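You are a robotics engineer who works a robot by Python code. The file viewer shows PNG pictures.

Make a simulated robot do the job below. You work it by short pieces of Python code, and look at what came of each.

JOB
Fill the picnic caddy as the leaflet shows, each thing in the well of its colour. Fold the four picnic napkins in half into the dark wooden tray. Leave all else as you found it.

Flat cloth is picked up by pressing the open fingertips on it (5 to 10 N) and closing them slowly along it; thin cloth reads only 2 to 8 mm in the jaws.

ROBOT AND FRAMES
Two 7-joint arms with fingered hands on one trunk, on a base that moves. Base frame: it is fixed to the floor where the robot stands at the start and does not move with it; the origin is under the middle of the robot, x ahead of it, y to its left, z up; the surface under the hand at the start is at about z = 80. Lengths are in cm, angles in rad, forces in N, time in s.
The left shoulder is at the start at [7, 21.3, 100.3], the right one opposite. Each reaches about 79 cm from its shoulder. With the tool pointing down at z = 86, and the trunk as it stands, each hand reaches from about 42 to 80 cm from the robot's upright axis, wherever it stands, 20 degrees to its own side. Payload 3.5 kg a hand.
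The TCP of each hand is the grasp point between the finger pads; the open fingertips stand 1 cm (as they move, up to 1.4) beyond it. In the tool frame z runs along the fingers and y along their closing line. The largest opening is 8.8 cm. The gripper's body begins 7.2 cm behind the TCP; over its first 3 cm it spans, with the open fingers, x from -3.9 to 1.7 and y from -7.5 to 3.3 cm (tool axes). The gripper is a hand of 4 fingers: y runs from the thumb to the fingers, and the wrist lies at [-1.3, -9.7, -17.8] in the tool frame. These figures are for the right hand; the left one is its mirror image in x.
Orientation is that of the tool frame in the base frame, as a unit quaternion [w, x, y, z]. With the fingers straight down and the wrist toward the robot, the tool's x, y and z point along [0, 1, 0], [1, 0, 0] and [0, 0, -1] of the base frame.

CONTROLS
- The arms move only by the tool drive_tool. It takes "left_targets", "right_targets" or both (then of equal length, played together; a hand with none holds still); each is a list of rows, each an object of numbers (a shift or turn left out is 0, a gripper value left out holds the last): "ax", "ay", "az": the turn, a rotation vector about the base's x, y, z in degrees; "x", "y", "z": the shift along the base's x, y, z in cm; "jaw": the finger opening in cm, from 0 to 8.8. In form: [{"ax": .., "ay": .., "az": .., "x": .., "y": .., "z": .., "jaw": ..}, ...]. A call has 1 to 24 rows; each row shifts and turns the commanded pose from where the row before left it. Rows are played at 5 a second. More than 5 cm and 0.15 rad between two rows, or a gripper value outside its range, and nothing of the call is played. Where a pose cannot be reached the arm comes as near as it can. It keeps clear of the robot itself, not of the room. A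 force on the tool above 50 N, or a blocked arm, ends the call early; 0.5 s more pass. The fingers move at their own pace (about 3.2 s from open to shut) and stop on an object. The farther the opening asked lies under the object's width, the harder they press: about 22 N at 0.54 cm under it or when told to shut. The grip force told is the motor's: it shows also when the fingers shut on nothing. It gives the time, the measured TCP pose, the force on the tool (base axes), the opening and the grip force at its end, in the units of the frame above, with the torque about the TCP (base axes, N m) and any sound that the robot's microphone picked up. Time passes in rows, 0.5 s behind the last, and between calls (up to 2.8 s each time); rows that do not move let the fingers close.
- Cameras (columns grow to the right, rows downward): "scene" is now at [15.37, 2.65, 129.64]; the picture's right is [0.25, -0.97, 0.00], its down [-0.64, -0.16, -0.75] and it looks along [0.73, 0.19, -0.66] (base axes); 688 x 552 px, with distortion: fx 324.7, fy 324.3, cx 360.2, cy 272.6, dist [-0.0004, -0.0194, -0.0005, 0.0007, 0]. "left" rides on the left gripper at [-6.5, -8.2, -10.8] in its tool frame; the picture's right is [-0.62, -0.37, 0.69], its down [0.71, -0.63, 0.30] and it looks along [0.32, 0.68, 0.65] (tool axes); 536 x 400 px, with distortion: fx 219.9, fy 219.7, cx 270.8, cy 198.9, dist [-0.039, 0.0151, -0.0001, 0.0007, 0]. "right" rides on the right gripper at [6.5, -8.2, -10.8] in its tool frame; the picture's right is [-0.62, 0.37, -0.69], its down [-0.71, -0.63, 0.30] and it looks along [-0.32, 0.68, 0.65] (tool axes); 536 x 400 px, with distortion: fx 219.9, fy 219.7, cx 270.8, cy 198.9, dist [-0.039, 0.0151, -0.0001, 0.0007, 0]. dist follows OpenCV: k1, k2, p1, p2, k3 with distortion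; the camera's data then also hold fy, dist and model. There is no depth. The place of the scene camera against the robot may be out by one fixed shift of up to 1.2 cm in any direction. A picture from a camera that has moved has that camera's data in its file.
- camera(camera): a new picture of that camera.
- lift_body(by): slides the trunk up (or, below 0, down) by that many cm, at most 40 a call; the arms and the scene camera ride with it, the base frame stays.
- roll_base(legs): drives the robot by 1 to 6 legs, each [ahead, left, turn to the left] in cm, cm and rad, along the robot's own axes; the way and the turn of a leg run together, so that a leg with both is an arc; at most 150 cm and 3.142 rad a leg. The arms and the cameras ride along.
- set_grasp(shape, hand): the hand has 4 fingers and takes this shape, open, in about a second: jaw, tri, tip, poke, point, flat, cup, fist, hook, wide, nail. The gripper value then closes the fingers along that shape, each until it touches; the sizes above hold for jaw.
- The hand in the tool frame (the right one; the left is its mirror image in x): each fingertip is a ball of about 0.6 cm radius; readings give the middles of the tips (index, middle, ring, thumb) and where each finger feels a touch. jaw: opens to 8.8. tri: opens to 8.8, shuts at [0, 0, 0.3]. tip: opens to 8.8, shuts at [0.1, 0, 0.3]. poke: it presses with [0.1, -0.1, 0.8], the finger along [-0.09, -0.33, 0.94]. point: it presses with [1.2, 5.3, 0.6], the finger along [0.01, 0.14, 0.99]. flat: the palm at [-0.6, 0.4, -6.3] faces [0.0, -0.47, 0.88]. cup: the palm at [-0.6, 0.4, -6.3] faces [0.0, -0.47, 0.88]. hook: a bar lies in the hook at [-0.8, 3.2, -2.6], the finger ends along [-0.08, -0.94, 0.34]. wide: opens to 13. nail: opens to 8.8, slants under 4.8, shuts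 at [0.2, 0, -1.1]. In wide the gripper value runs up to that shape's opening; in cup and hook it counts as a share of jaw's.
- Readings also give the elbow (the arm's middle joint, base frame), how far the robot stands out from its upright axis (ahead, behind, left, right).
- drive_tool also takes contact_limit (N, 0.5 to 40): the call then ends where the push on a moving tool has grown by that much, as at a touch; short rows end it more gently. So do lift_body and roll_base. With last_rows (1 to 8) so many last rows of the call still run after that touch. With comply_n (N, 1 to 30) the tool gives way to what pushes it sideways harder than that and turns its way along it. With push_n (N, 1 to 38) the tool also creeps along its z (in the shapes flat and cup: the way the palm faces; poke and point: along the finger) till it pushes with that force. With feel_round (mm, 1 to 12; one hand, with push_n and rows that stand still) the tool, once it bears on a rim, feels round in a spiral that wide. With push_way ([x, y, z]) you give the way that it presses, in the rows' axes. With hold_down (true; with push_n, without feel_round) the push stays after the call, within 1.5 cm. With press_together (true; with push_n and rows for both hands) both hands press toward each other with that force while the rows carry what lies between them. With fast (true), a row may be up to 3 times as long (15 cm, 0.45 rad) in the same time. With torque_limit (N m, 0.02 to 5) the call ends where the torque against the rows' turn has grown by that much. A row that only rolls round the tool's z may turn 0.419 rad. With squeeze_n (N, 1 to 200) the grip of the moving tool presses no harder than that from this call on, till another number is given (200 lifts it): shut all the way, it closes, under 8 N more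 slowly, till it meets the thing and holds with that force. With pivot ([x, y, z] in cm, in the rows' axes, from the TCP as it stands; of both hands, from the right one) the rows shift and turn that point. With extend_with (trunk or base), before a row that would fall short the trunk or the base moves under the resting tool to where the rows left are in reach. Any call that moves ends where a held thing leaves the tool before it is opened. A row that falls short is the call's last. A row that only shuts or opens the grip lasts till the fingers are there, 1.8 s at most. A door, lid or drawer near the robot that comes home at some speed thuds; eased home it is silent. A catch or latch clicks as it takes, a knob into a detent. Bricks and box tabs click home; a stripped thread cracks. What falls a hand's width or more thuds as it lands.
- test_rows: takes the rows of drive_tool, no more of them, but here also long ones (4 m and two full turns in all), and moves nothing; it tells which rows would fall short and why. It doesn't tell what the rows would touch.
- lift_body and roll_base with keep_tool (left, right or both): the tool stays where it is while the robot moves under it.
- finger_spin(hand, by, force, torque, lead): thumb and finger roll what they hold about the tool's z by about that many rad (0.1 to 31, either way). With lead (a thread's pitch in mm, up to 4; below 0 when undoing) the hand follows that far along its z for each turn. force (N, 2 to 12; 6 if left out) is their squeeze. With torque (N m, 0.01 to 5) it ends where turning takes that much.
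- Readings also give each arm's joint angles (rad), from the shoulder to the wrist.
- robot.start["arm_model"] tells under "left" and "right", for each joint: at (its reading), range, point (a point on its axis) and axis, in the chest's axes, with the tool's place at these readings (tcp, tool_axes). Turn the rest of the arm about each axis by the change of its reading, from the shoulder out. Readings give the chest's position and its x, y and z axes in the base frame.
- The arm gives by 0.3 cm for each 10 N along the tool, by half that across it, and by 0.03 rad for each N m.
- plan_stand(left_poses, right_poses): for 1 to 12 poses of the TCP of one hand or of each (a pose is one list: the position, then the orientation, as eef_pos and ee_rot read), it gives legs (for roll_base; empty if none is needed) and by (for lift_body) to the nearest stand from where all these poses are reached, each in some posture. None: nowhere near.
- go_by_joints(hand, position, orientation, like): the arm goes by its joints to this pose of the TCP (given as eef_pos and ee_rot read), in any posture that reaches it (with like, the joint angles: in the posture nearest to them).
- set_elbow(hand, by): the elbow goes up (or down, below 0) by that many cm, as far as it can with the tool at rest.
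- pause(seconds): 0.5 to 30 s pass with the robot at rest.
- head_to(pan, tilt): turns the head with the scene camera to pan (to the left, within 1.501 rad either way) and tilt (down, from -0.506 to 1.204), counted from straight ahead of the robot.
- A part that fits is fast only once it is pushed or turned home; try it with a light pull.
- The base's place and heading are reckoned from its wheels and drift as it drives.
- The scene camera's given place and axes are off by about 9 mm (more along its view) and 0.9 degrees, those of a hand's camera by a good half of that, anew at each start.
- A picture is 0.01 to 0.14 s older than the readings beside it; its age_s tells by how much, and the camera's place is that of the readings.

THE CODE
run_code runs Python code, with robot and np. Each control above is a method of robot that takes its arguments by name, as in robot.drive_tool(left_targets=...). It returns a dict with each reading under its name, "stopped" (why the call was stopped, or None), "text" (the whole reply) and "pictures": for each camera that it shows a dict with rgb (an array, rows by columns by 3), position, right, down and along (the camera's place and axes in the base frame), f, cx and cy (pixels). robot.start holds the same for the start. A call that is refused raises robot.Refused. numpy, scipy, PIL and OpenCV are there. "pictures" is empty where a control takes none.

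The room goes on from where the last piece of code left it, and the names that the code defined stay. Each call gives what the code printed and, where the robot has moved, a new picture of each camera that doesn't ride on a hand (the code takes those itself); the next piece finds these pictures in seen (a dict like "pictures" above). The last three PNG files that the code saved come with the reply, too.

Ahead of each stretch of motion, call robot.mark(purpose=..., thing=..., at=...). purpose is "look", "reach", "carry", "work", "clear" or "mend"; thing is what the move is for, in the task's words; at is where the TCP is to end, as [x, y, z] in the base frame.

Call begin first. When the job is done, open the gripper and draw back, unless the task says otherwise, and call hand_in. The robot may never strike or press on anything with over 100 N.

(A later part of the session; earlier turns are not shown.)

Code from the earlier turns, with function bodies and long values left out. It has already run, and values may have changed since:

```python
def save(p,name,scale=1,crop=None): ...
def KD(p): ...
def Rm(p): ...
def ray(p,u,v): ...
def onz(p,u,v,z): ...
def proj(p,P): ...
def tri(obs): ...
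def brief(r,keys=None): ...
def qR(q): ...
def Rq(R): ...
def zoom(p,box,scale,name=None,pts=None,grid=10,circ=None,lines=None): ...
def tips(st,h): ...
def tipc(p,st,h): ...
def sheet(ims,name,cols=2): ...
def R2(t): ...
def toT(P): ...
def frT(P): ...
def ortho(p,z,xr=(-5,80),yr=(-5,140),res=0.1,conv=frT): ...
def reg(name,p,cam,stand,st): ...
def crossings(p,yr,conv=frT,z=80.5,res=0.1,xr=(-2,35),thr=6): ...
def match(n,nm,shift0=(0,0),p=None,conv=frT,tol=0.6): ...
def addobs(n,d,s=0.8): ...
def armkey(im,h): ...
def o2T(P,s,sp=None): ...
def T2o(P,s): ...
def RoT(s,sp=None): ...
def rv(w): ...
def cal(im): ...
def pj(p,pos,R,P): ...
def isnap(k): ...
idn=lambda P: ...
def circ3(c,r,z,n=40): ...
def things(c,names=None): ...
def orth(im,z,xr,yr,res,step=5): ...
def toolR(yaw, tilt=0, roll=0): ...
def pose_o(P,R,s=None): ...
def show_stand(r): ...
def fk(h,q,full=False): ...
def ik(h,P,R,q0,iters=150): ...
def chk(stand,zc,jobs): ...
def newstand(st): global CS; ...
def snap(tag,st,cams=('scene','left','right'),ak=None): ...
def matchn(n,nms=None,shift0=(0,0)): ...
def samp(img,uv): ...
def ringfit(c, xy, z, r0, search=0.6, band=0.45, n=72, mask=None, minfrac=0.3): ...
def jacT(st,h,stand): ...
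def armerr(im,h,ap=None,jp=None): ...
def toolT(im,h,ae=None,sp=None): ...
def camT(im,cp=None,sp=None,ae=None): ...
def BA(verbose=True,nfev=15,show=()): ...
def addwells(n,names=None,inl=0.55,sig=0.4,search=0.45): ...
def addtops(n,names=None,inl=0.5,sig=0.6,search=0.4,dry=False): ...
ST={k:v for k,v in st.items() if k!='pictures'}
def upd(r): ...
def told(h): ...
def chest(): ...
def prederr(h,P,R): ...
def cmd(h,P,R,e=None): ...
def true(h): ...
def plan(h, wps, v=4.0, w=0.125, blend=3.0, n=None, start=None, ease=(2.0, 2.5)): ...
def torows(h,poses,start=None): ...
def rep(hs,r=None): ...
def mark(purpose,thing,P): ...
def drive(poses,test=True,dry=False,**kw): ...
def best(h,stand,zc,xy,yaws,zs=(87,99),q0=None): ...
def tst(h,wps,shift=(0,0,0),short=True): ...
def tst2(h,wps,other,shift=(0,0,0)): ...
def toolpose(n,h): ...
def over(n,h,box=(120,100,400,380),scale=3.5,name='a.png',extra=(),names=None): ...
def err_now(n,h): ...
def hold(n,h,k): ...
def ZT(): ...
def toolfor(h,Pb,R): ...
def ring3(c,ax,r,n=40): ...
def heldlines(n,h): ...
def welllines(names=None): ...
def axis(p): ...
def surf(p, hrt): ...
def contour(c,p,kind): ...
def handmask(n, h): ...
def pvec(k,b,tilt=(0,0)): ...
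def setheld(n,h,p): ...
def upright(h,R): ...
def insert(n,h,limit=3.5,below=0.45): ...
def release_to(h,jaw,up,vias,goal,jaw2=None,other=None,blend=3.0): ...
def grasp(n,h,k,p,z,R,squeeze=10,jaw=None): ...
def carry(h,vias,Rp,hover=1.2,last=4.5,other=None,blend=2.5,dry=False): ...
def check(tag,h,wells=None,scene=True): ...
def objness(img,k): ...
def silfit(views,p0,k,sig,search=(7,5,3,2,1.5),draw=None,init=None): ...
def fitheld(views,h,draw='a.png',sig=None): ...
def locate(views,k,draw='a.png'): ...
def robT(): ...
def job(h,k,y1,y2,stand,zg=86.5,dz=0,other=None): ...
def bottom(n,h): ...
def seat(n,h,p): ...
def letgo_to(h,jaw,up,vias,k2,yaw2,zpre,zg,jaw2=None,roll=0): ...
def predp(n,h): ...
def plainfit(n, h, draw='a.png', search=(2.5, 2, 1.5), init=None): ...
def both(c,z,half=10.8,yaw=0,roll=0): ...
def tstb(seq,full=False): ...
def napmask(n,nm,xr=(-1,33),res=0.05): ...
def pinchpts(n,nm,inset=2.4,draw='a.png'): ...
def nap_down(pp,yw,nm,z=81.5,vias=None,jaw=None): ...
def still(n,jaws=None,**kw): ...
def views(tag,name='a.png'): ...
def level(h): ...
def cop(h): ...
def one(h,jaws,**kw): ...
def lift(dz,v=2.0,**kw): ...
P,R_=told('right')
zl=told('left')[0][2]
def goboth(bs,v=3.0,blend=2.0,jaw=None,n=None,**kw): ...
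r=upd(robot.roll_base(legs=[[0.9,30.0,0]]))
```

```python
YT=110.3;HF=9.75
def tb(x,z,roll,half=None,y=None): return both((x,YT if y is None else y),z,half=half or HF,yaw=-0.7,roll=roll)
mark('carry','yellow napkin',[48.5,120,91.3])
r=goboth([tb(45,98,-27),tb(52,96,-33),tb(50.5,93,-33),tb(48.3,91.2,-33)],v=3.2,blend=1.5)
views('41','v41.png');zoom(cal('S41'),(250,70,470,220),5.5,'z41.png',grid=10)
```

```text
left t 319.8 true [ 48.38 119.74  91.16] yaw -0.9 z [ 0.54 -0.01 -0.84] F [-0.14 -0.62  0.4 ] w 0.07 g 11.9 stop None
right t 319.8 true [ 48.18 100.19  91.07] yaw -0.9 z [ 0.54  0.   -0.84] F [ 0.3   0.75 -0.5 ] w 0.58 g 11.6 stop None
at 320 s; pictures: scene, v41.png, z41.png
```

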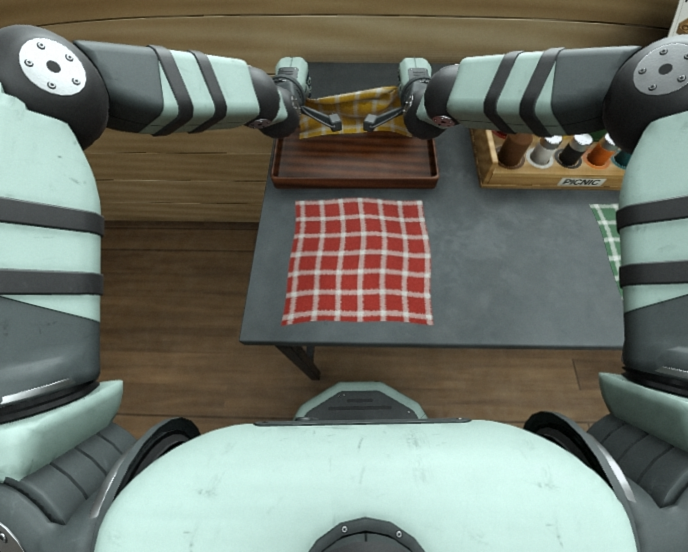

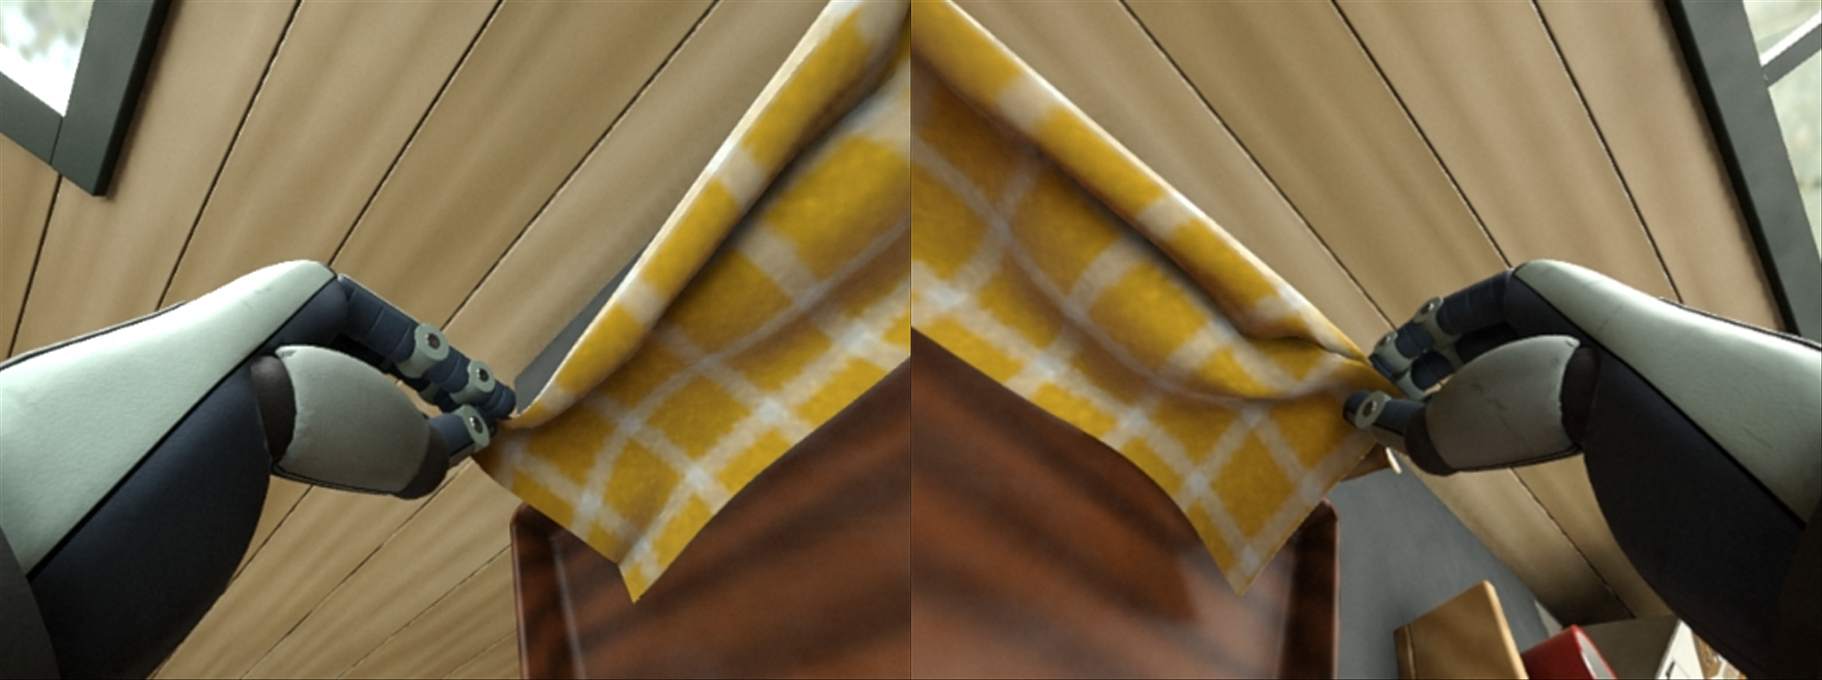

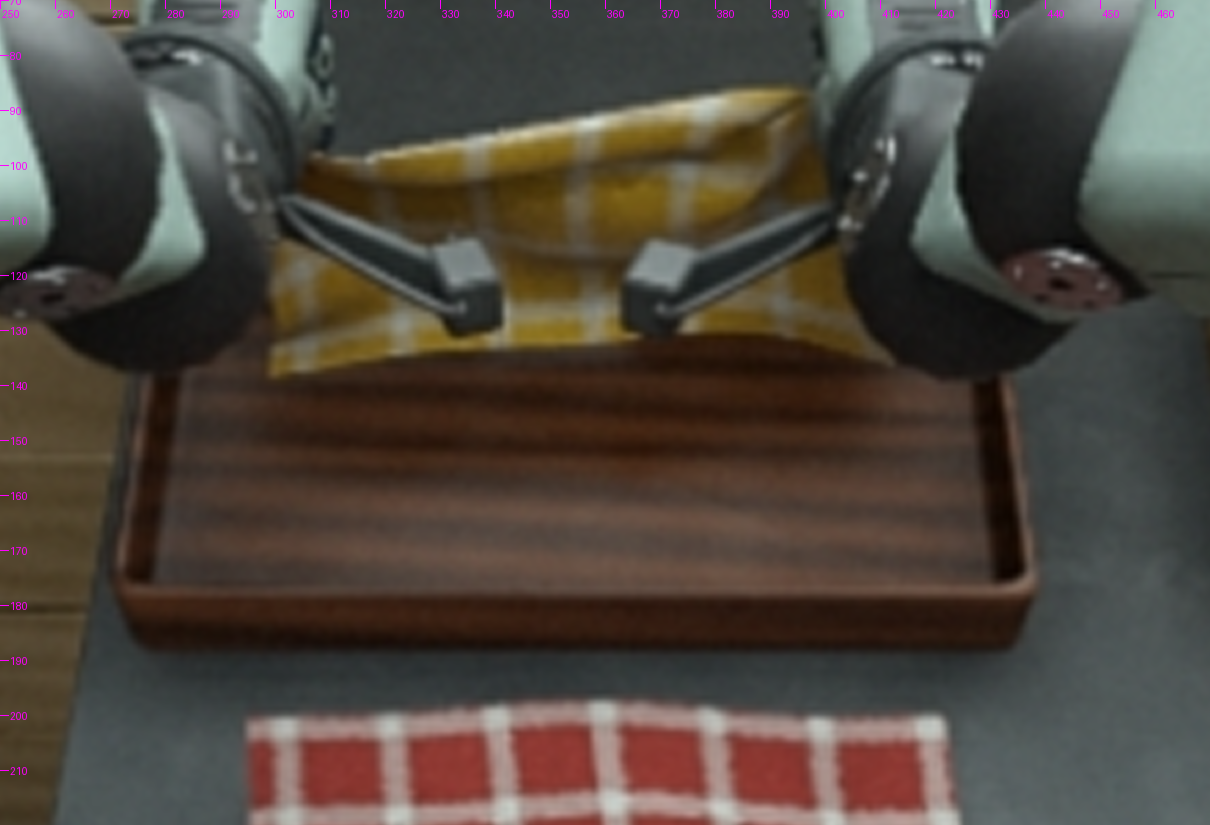

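```python
print(tri([(cal('S41'),299.3,138.5),(cal('L41'),373.5,354)]))
def tb2(x,zl,zr,roll,xr=None,half=None):
    b=tb(x,zl,roll,half);P,R_=b['right'];P=P.copy();P[2]=zr
    if xr is not None: P[0]+=xr-x
    b['right']=(P,R_);return b
mark('mend','yellow napkin',[27,120,91.5])
r=goboth([tb2(47,96.5,95,-25),tb2(30,96.5,95,-5),tb2(25.5,93.5,91.7,0),tb2(27,91.3,89.5,0)],v=3.2,blend=1.5)
mark('carry','yellow napkin',[49.7,120,82.5])
r=goboth([tb2(34,90.3,88.7,-2),tb2(40,88,87,-6,xr=39.6)],v=2.0,blend=1.5)
views('42','v42.png');zoom(cal('S42'),(250,90,470,240),5.5,'z42.png',grid=10)
```

```text
(array([ 47.38, 122.33,  80.64]), [np.float64(0.04390614217062655), np.float64(0.04390614217062898)])
left t 323.9 true [ 27.09 120.05  91.32] yaw -0.5 z [-0.    0.01 -1.  ] F [ 0.09 -0.44  0.3 ] w 0.07 g 12.1 stop None
right t 323.9 true [ 26.87 100.59  89.62] yaw -0.5 z [-0. -0. -1.] F [ 0.11  0.34 -0.4 ] w 0.58 g 12.2 stop None
left t 326.5 true [ 40.11 120.1   87.99] yaw -0.7 z [ 0.1  -0.01 -0.99] F [ 0.06 -0.08  0.2 ] w 0.04 g 12.4 stop None
right t 326.5 true [ 39.53 100.62  86.94] yaw -0.7 z [ 0.1  -0.   -0.99] F [ 0.03  0.28 -0.3 ] w 0.58 g 12.7 stop None
at 327 s; pictures: scene, v42.png, z42.png
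```

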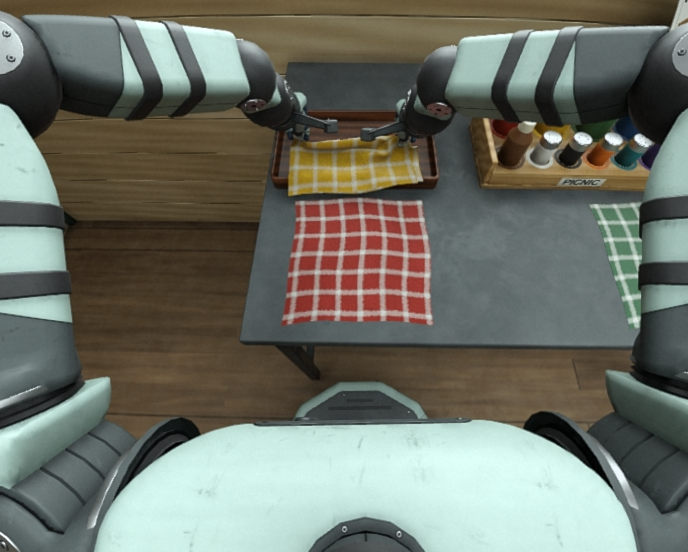

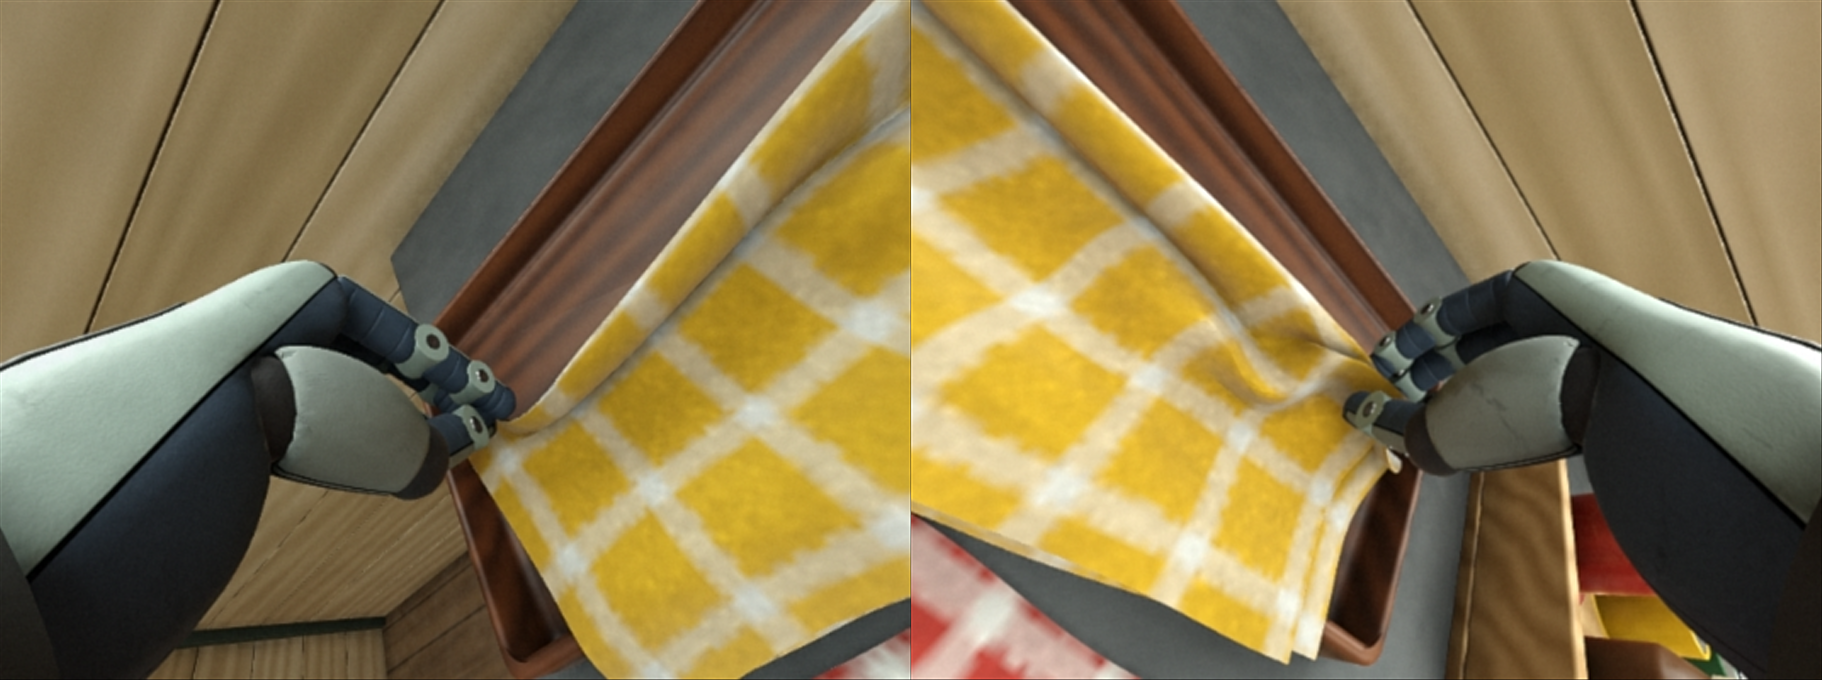

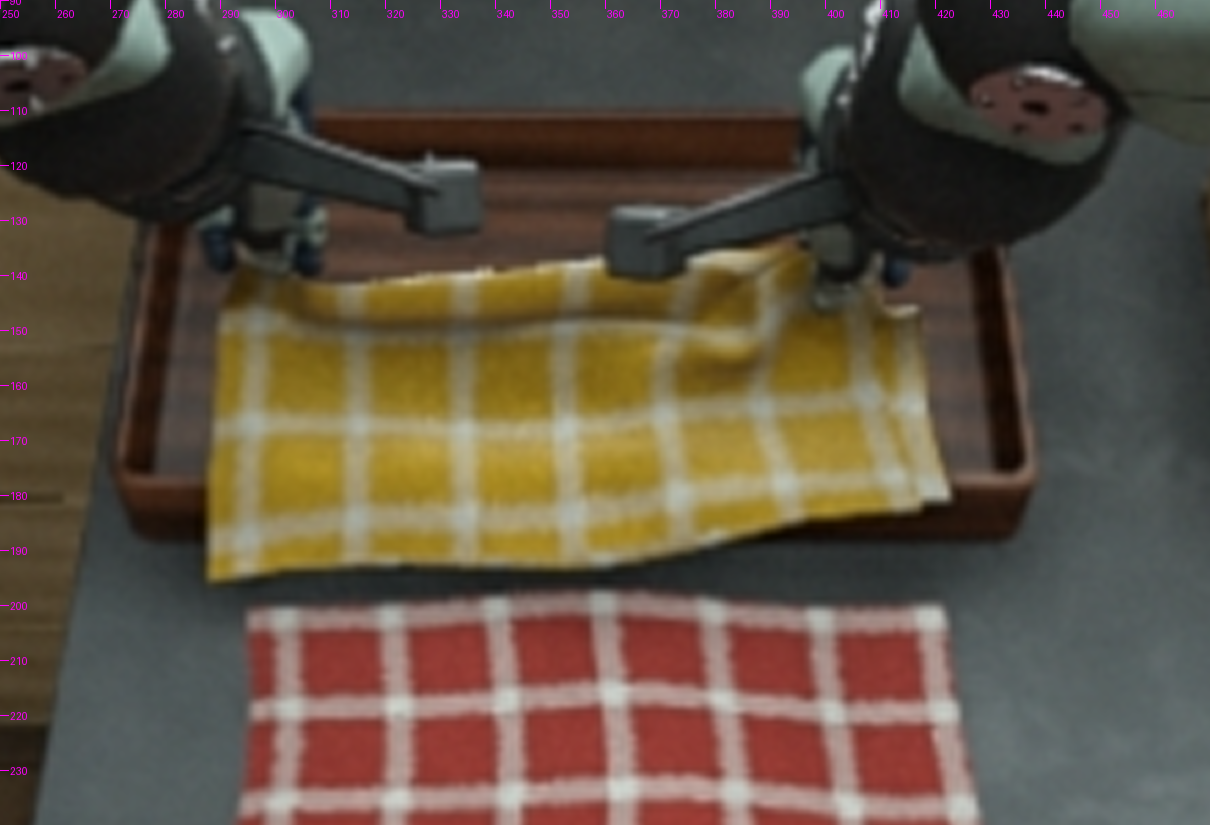

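```python
r=goboth([tb2(45.5,85.3,84.8,-9,xr=44.4),tb2(50.0,82.4,82.4,-10,xr=48.6)],v=1.8,blend=1.5)
views('43','v43.png');zoom(cal('S43'),(250,90,470,240),5.5,'z43.png',grid=10)
```

```text
['left_touch: [-, [0.97, 2.87, -0.5], -, -]']
left t 328.9 true [ 50.13 119.99  82.5 ] yaw -0.7 z [ 0.18  0.   -0.98] F [-1.21 -1.21  1.8 ] w 0.04 g 12.1 stop None
right t 328.9 true [ 48.46 100.55  82.48] yaw -0.8 z [ 0.18 -0.   -0.98] F [0.13 1.12 0.9 ] w 0.58 g 11.7 stop None
at 329 s; pictures: scene, v43.png, z43.png
```

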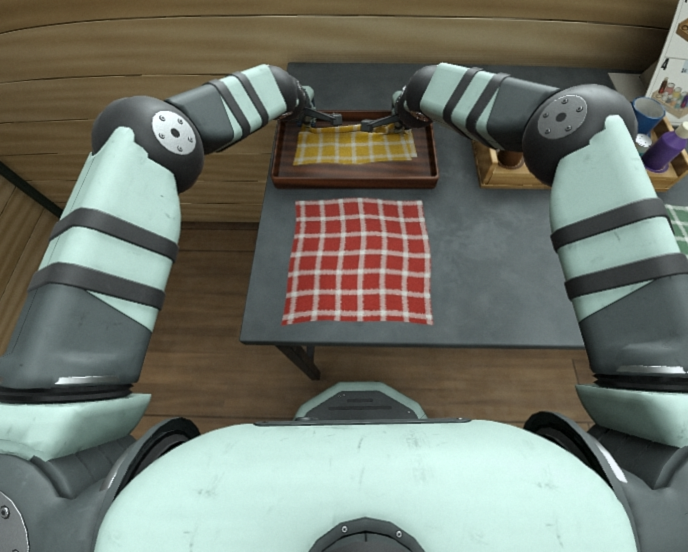

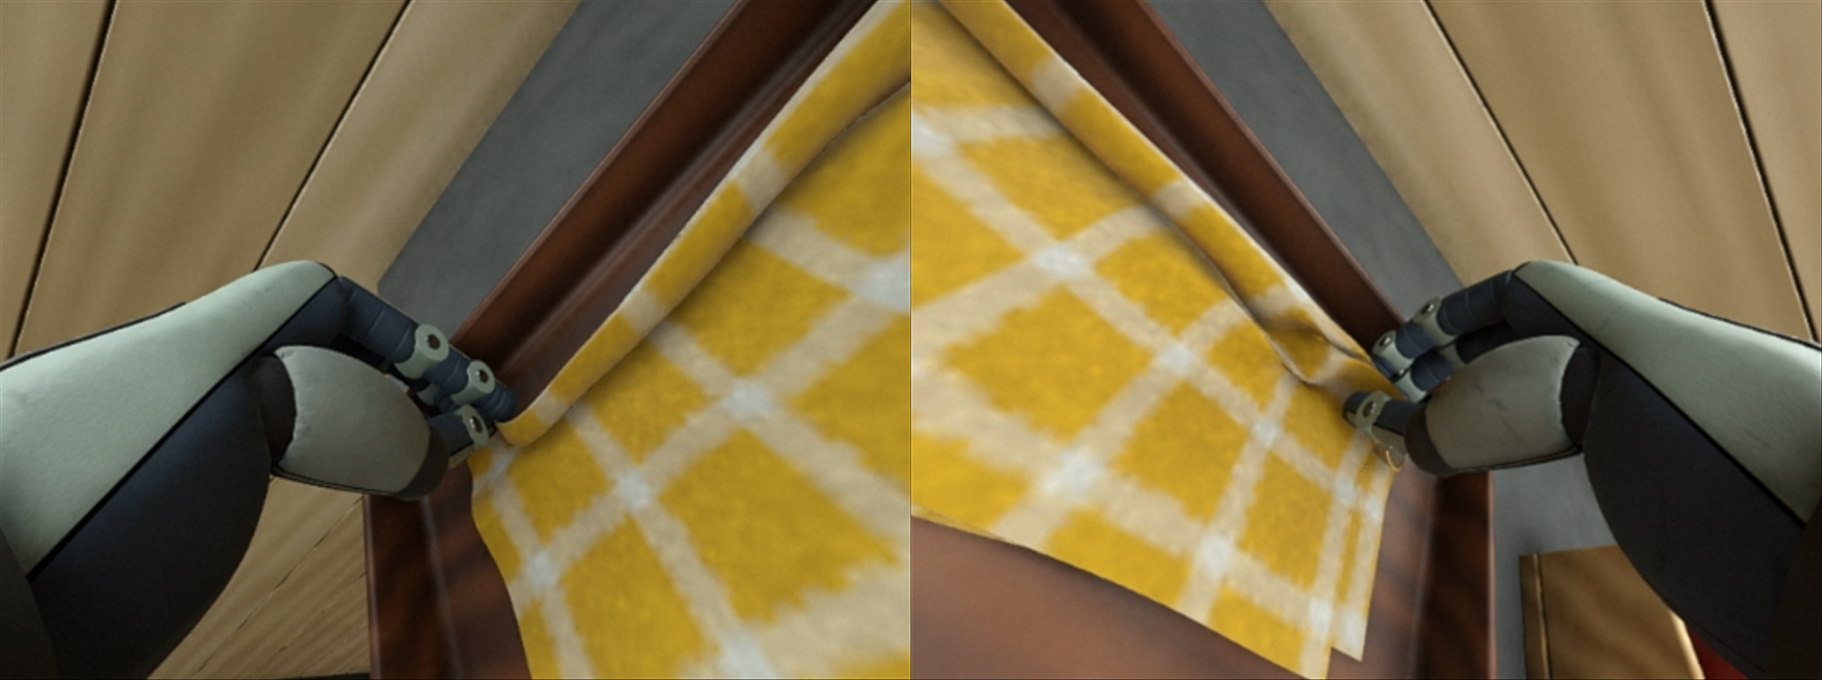

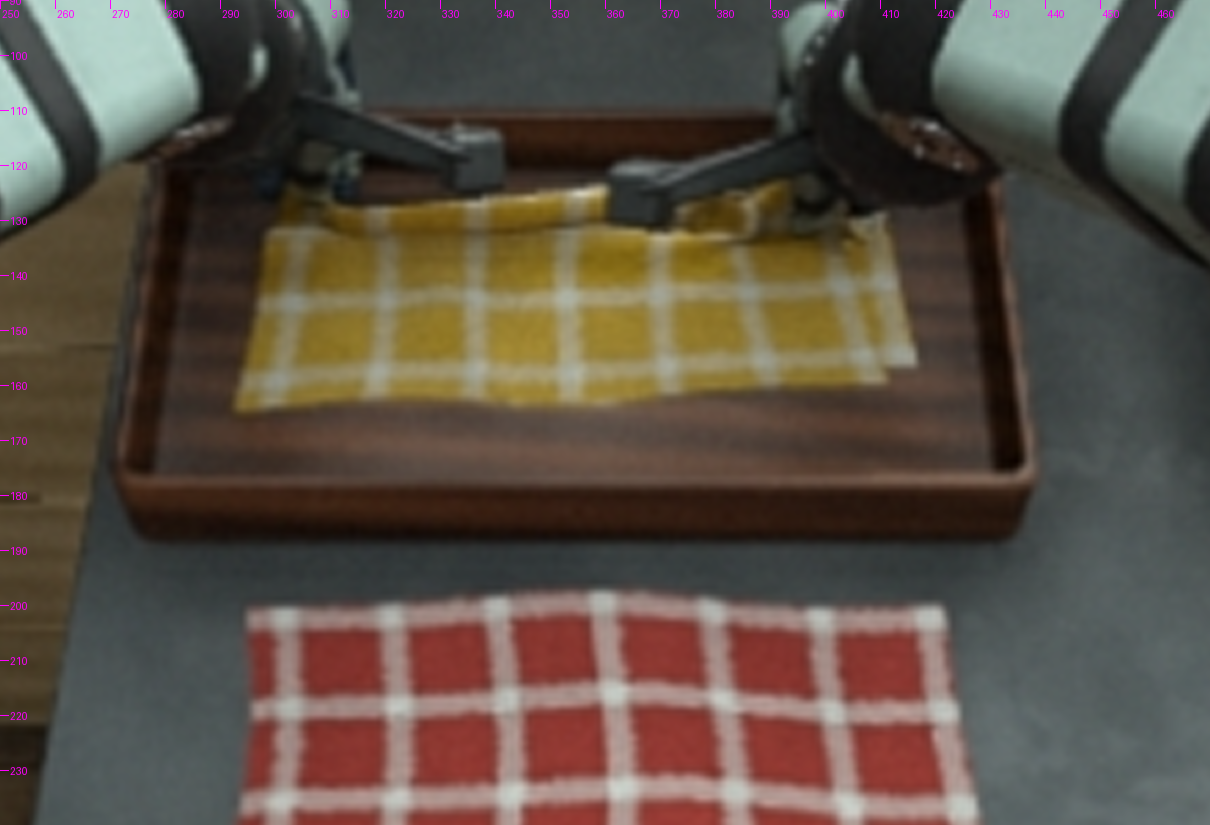

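```python
mark('clear','yellow napkin',[46,120,90])
d={}
for h,dx in(('left',-1.2),('right',-0.2)):
    P,R_=told(h)
    d[h]=[(P+[dx*0.5,0,0.1],R_,None),(P+[dx*0.8,0,0.1],R_,2.4),(P+[dx,0,0.2],R_,None),(P+[dx,0,0.3],R_,None),(P+[dx,0,0.5],R_,None)]
    d[h]+=plan(h,[(P+[dx,0,3.5],None,3.0),(P+[dx-3,0,7.5],None,None)],v=2.5,start=(d[h][-1][0],R_),blend=1.5)
r=drive(d)
views('44','v44.png');zoom(cal('S44'),(250,90,470,240),5.5,'z44.png',grid=10)
```

```text
left t 331.4 true [ 45.94 120.04  89.98] yaw -0.7 z [ 0.18  0.   -0.98] F [-0.03  0.36  0.3 ] w 2.81 g 0.2 stop None
right t 331.4 true [ 45.34 100.58  89.9 ] yaw -0.8 z [ 0.18 -0.   -0.98] F [ 0.24  0.19 -0.2 ] w 2.77 g 0.1 stop None
at 331 s; pictures: scene, v44.png, z44.png
```

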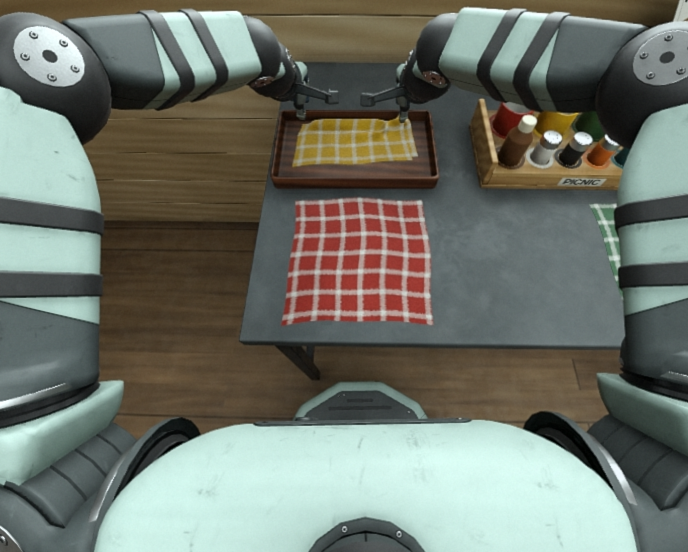

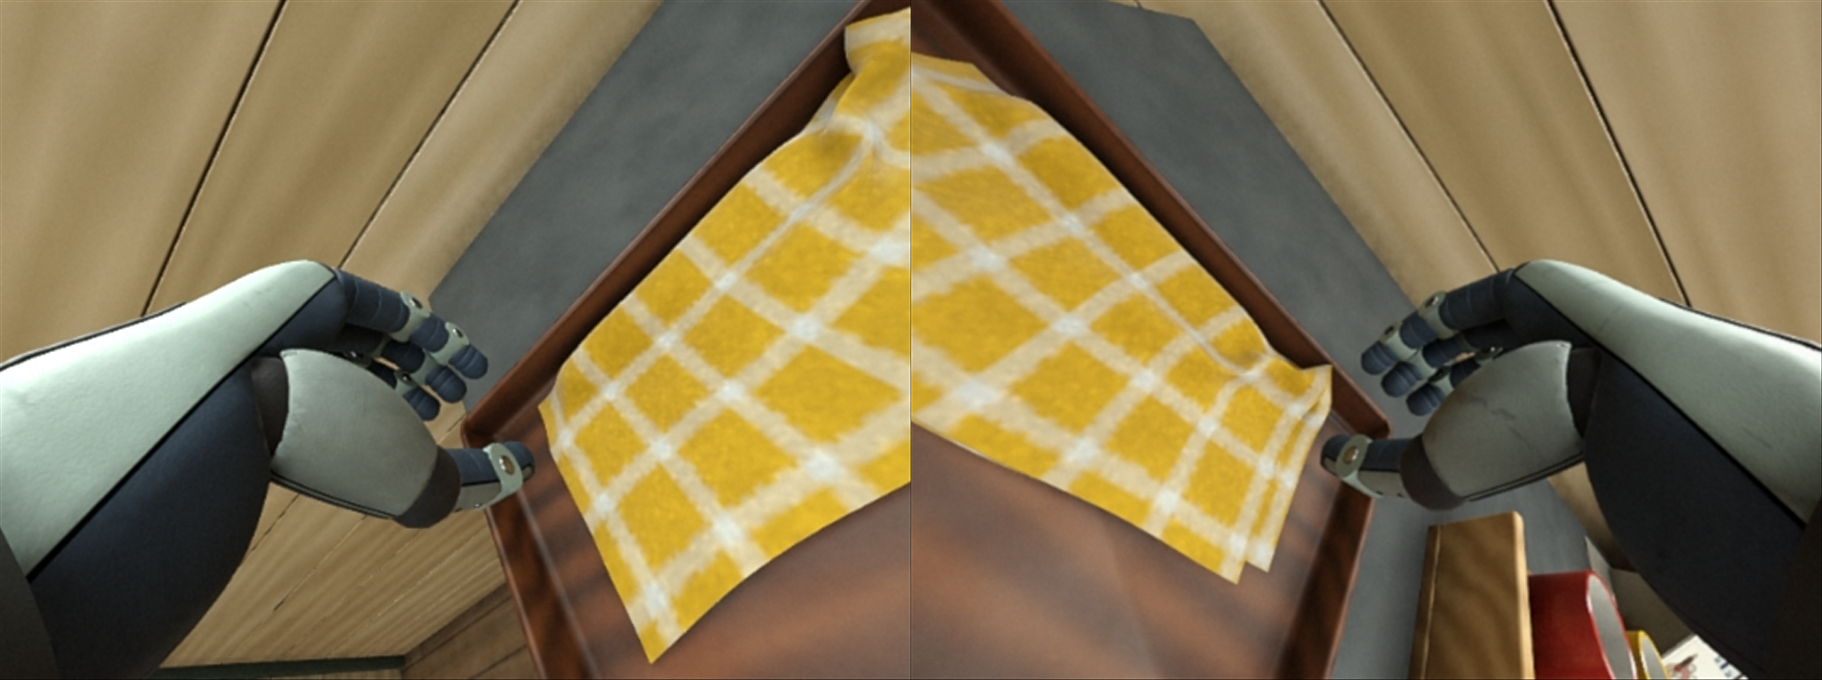

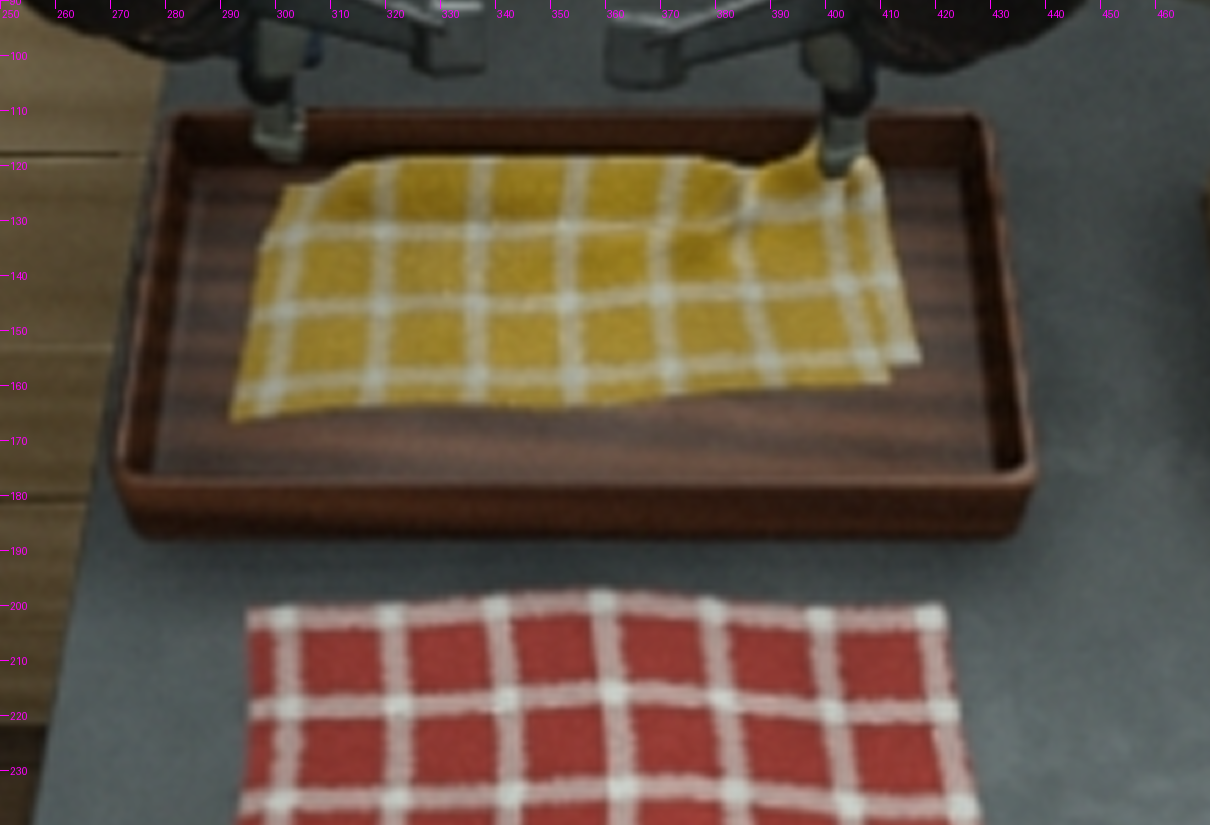

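```python
sheet([orth(n,80.8,(32,56),(92,128),0.04,step=2) for n in('S44','L44','R44')]+[zoom(cal('R44'),(170,180,280,300),5,grid=10)],'o44.png',2)
print(tri([(cal('R44'),247,215.3),(cal('L44'),497.5,13)]),tri([(cal('R44'),247,215.3),(cal('S44'),398,115.5)]))
print(onz(cal('S44'),280,111,83),onz(cal('S44'),430,111,83),onz(cal('S44'),270,177,83),onz(cal('S44'),438,177,83))
```

```text
(array([52.45, 99.57, 83.65]), [np.float64(0.06335380454726339), np.float64(0.0633538045472614)]) (array([ 50.91, 100.2 ,  84.28]), [np.float64(0.48330602601776274), np.float64(0.4833060260178185)])
[ 53.45 126.78  83.  ] [53.16 92.78 83.  ] [ 34.23 126.93  83.  ] [33.94 93.11 83.  ]
at 331 s; pictures: o44.png
```

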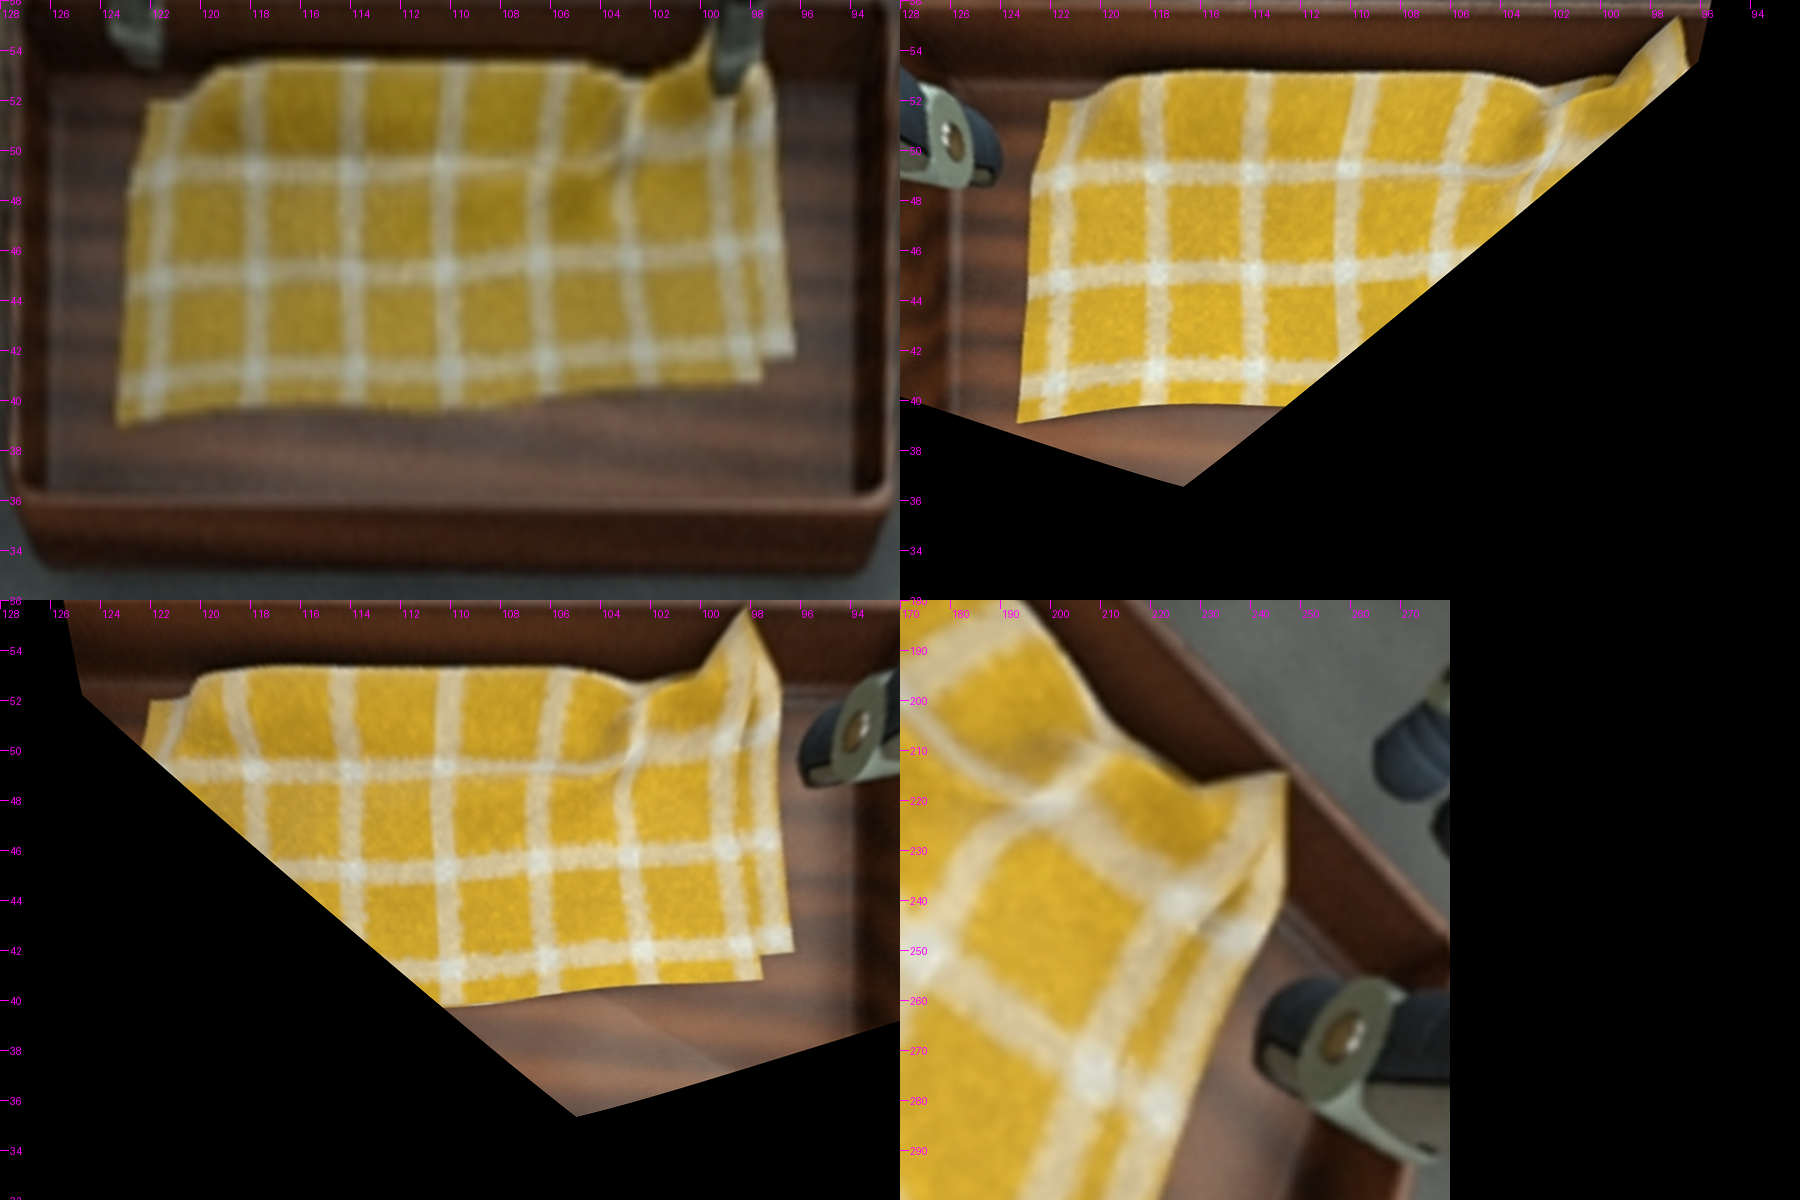

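```python
mark('mend','yellow napkin',[44.3,98.4,81.5])
g=cmd('right',[46.3,98.4,82.1],toolR(0))
drive({'right':plan('right',[(g[0],g[1],None)],v=2.5)})
P,R_=told('right')
ps=[(P+[0,0,-0.3],R_,None)]*5+[(P+[-0.3*i,0,-0.3],R_,None) for i in range(1,9)]
r=drive({'right':ps},push_n=2.5);print(cop('right'))
views('45','v45.png');zoom(cal('S45'),(250,90,470,240),5.5,'z45.png',grid=10)
```

```text
right t 333.4 true [46.23 98.37 82.11] yaw -0.1 z [-0. -0. -1.] F [ 0.44  0.09 -0.2 ] w 2.77 g 0.0 stop None
right t 336.5 true [43.74 98.36 81.67] yaw -0.1 z [ 0. -0. -1.] F [1.5  0.04 3.3 ] w 1.94 g 1.1 stop None
(-3.3, 0.9)
at 337 s; pictures: scene, v45.png, z45.png
```

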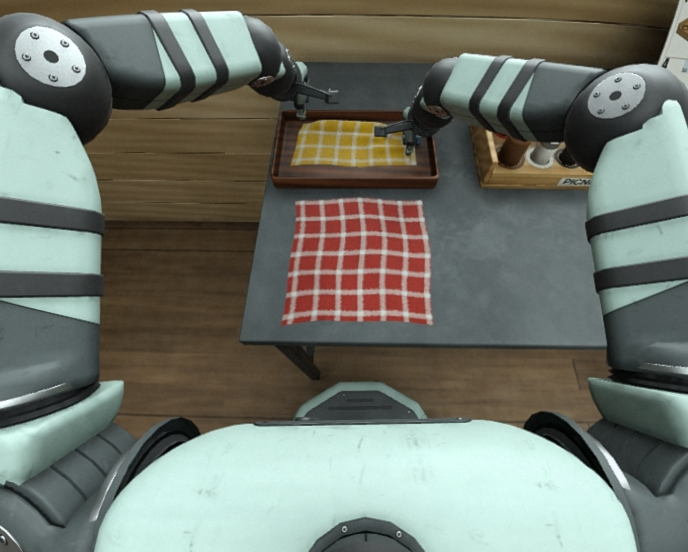

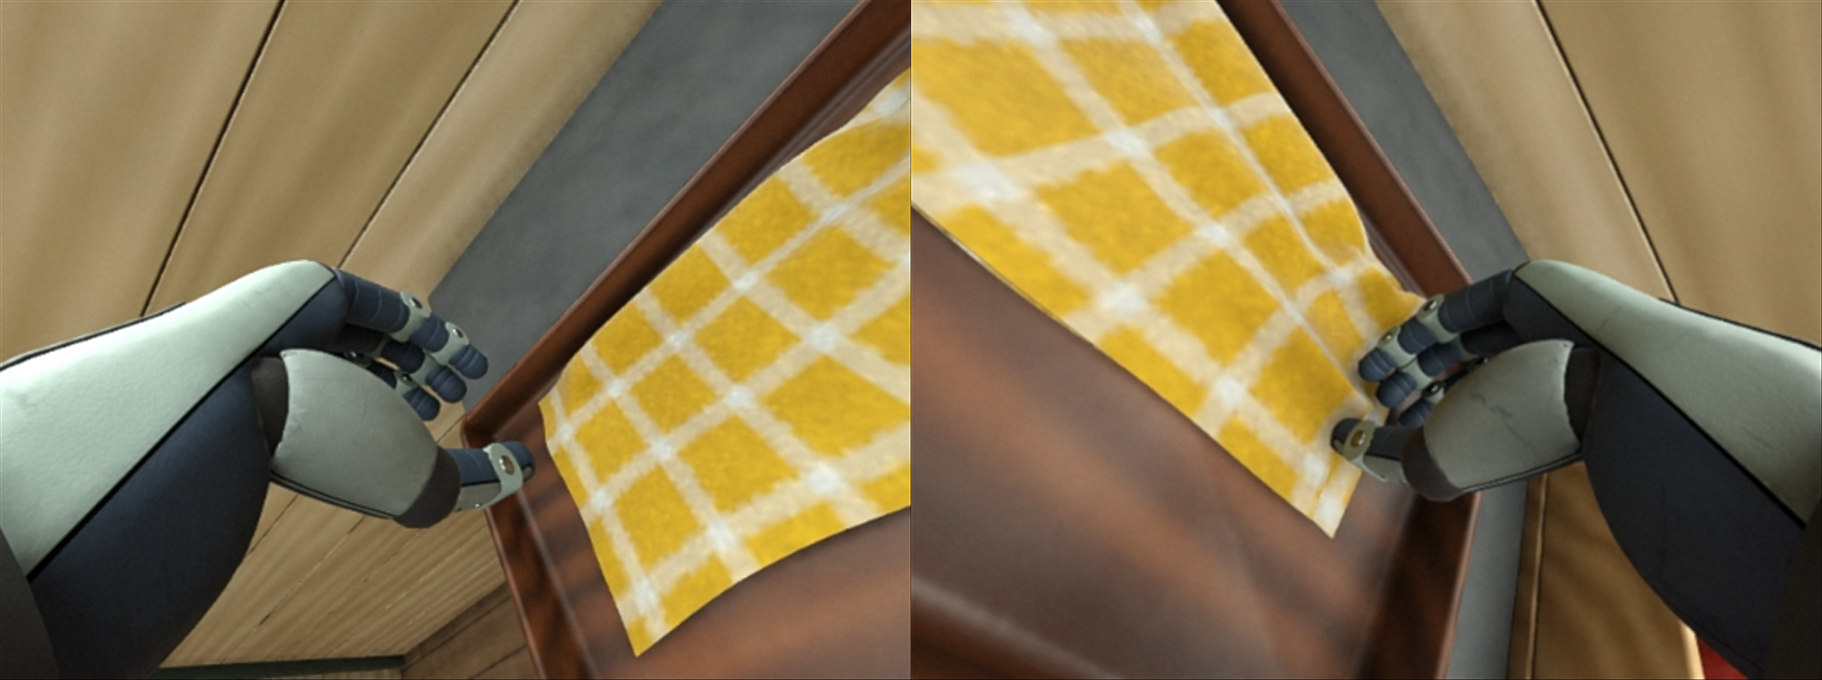

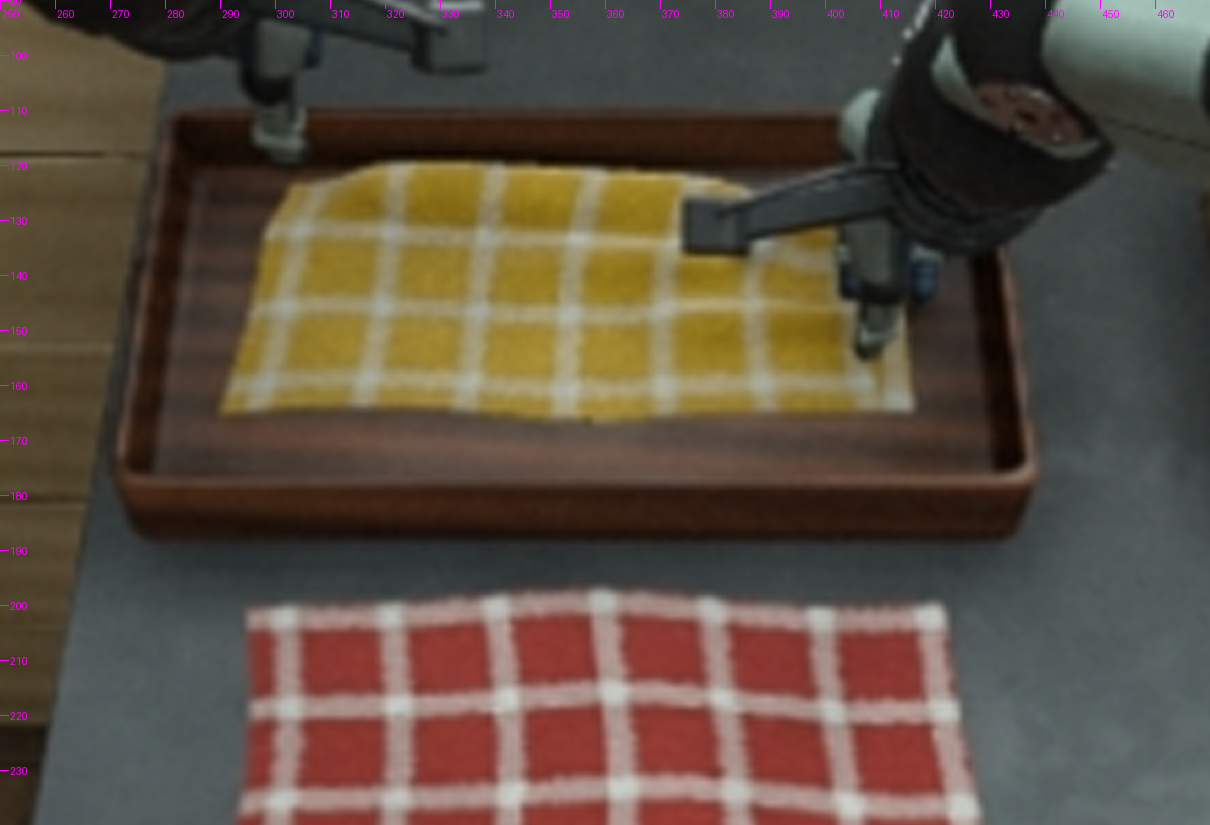

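```python
pp,yw=pinchpts('S45','red',inset=3.1,draw='p45.png')
P,R_=told('right');Pl,Rl=told('left')
mark('reach','red napkin',np.r_[pp['left'],81])
G={h:cmd(h,np.r_[pp[h],82.0],toolR(yw)) for h in pp}
W={'right':[(P+[0,0,3],None,None),([36,98.6,88],None,6.0),(G['right'][0]+[3,0,4.5],G['right'][1],6.0),(G['right'][0],G['right'][1],6.0)],
   'left':[(G['left'][0]+[3,0,4.5],G['left'][1],6.0),(G['left'][0],G['left'][1],6.0)]}
n=len(plan('right',W['right'],blend=1.8))
r=drive({h:plan(h,W[h],n=n,blend=1.8) for h in W})
print(ST['left_fingertips'],ST['right_fingertips'],level('left'),level('right'))
snap('46',ST);zoom(cal('S46'),(250,90,470,240),5.5,'z46.png',grid=10)
```

```text
left [ 17.75 119.04] length 25.76
right [17.45 98.72] length 25.98
middle [ 18.18 109.39] 26.52 width 26.52 yaw -0.8746767711213155
right t 339.7 true [17.4  98.76 81.78] yaw -0.8 z [-0.01  0.01 -1.  ] F [ 0.26 -0.17 -0.3 ] w 6.05 g 0.2 stop None
left t 339.7 true [ 17.81 119.1   82.01] yaw -0.8 z [-0.   -0.01 -1.  ] F [ 0.14 -0.02  0.5 ] w 6.16 g 0.1 stop None
[[-0.56, 3.62, 0.33], [0.97, 3.59, 0.33], [2.3, 3.59, -0.04], [-0.04, -3.71, 0.29]] [[0.46, 3.56, 0.47], [-0.91, 3.65, 0.29], [-2.23, 3.6, 0.04], [0.03, -3.68, 0.27]] -0.31330257525040633 -1.148121362122157
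at 340 s; pictures: scene, p45.png, z46.png
```

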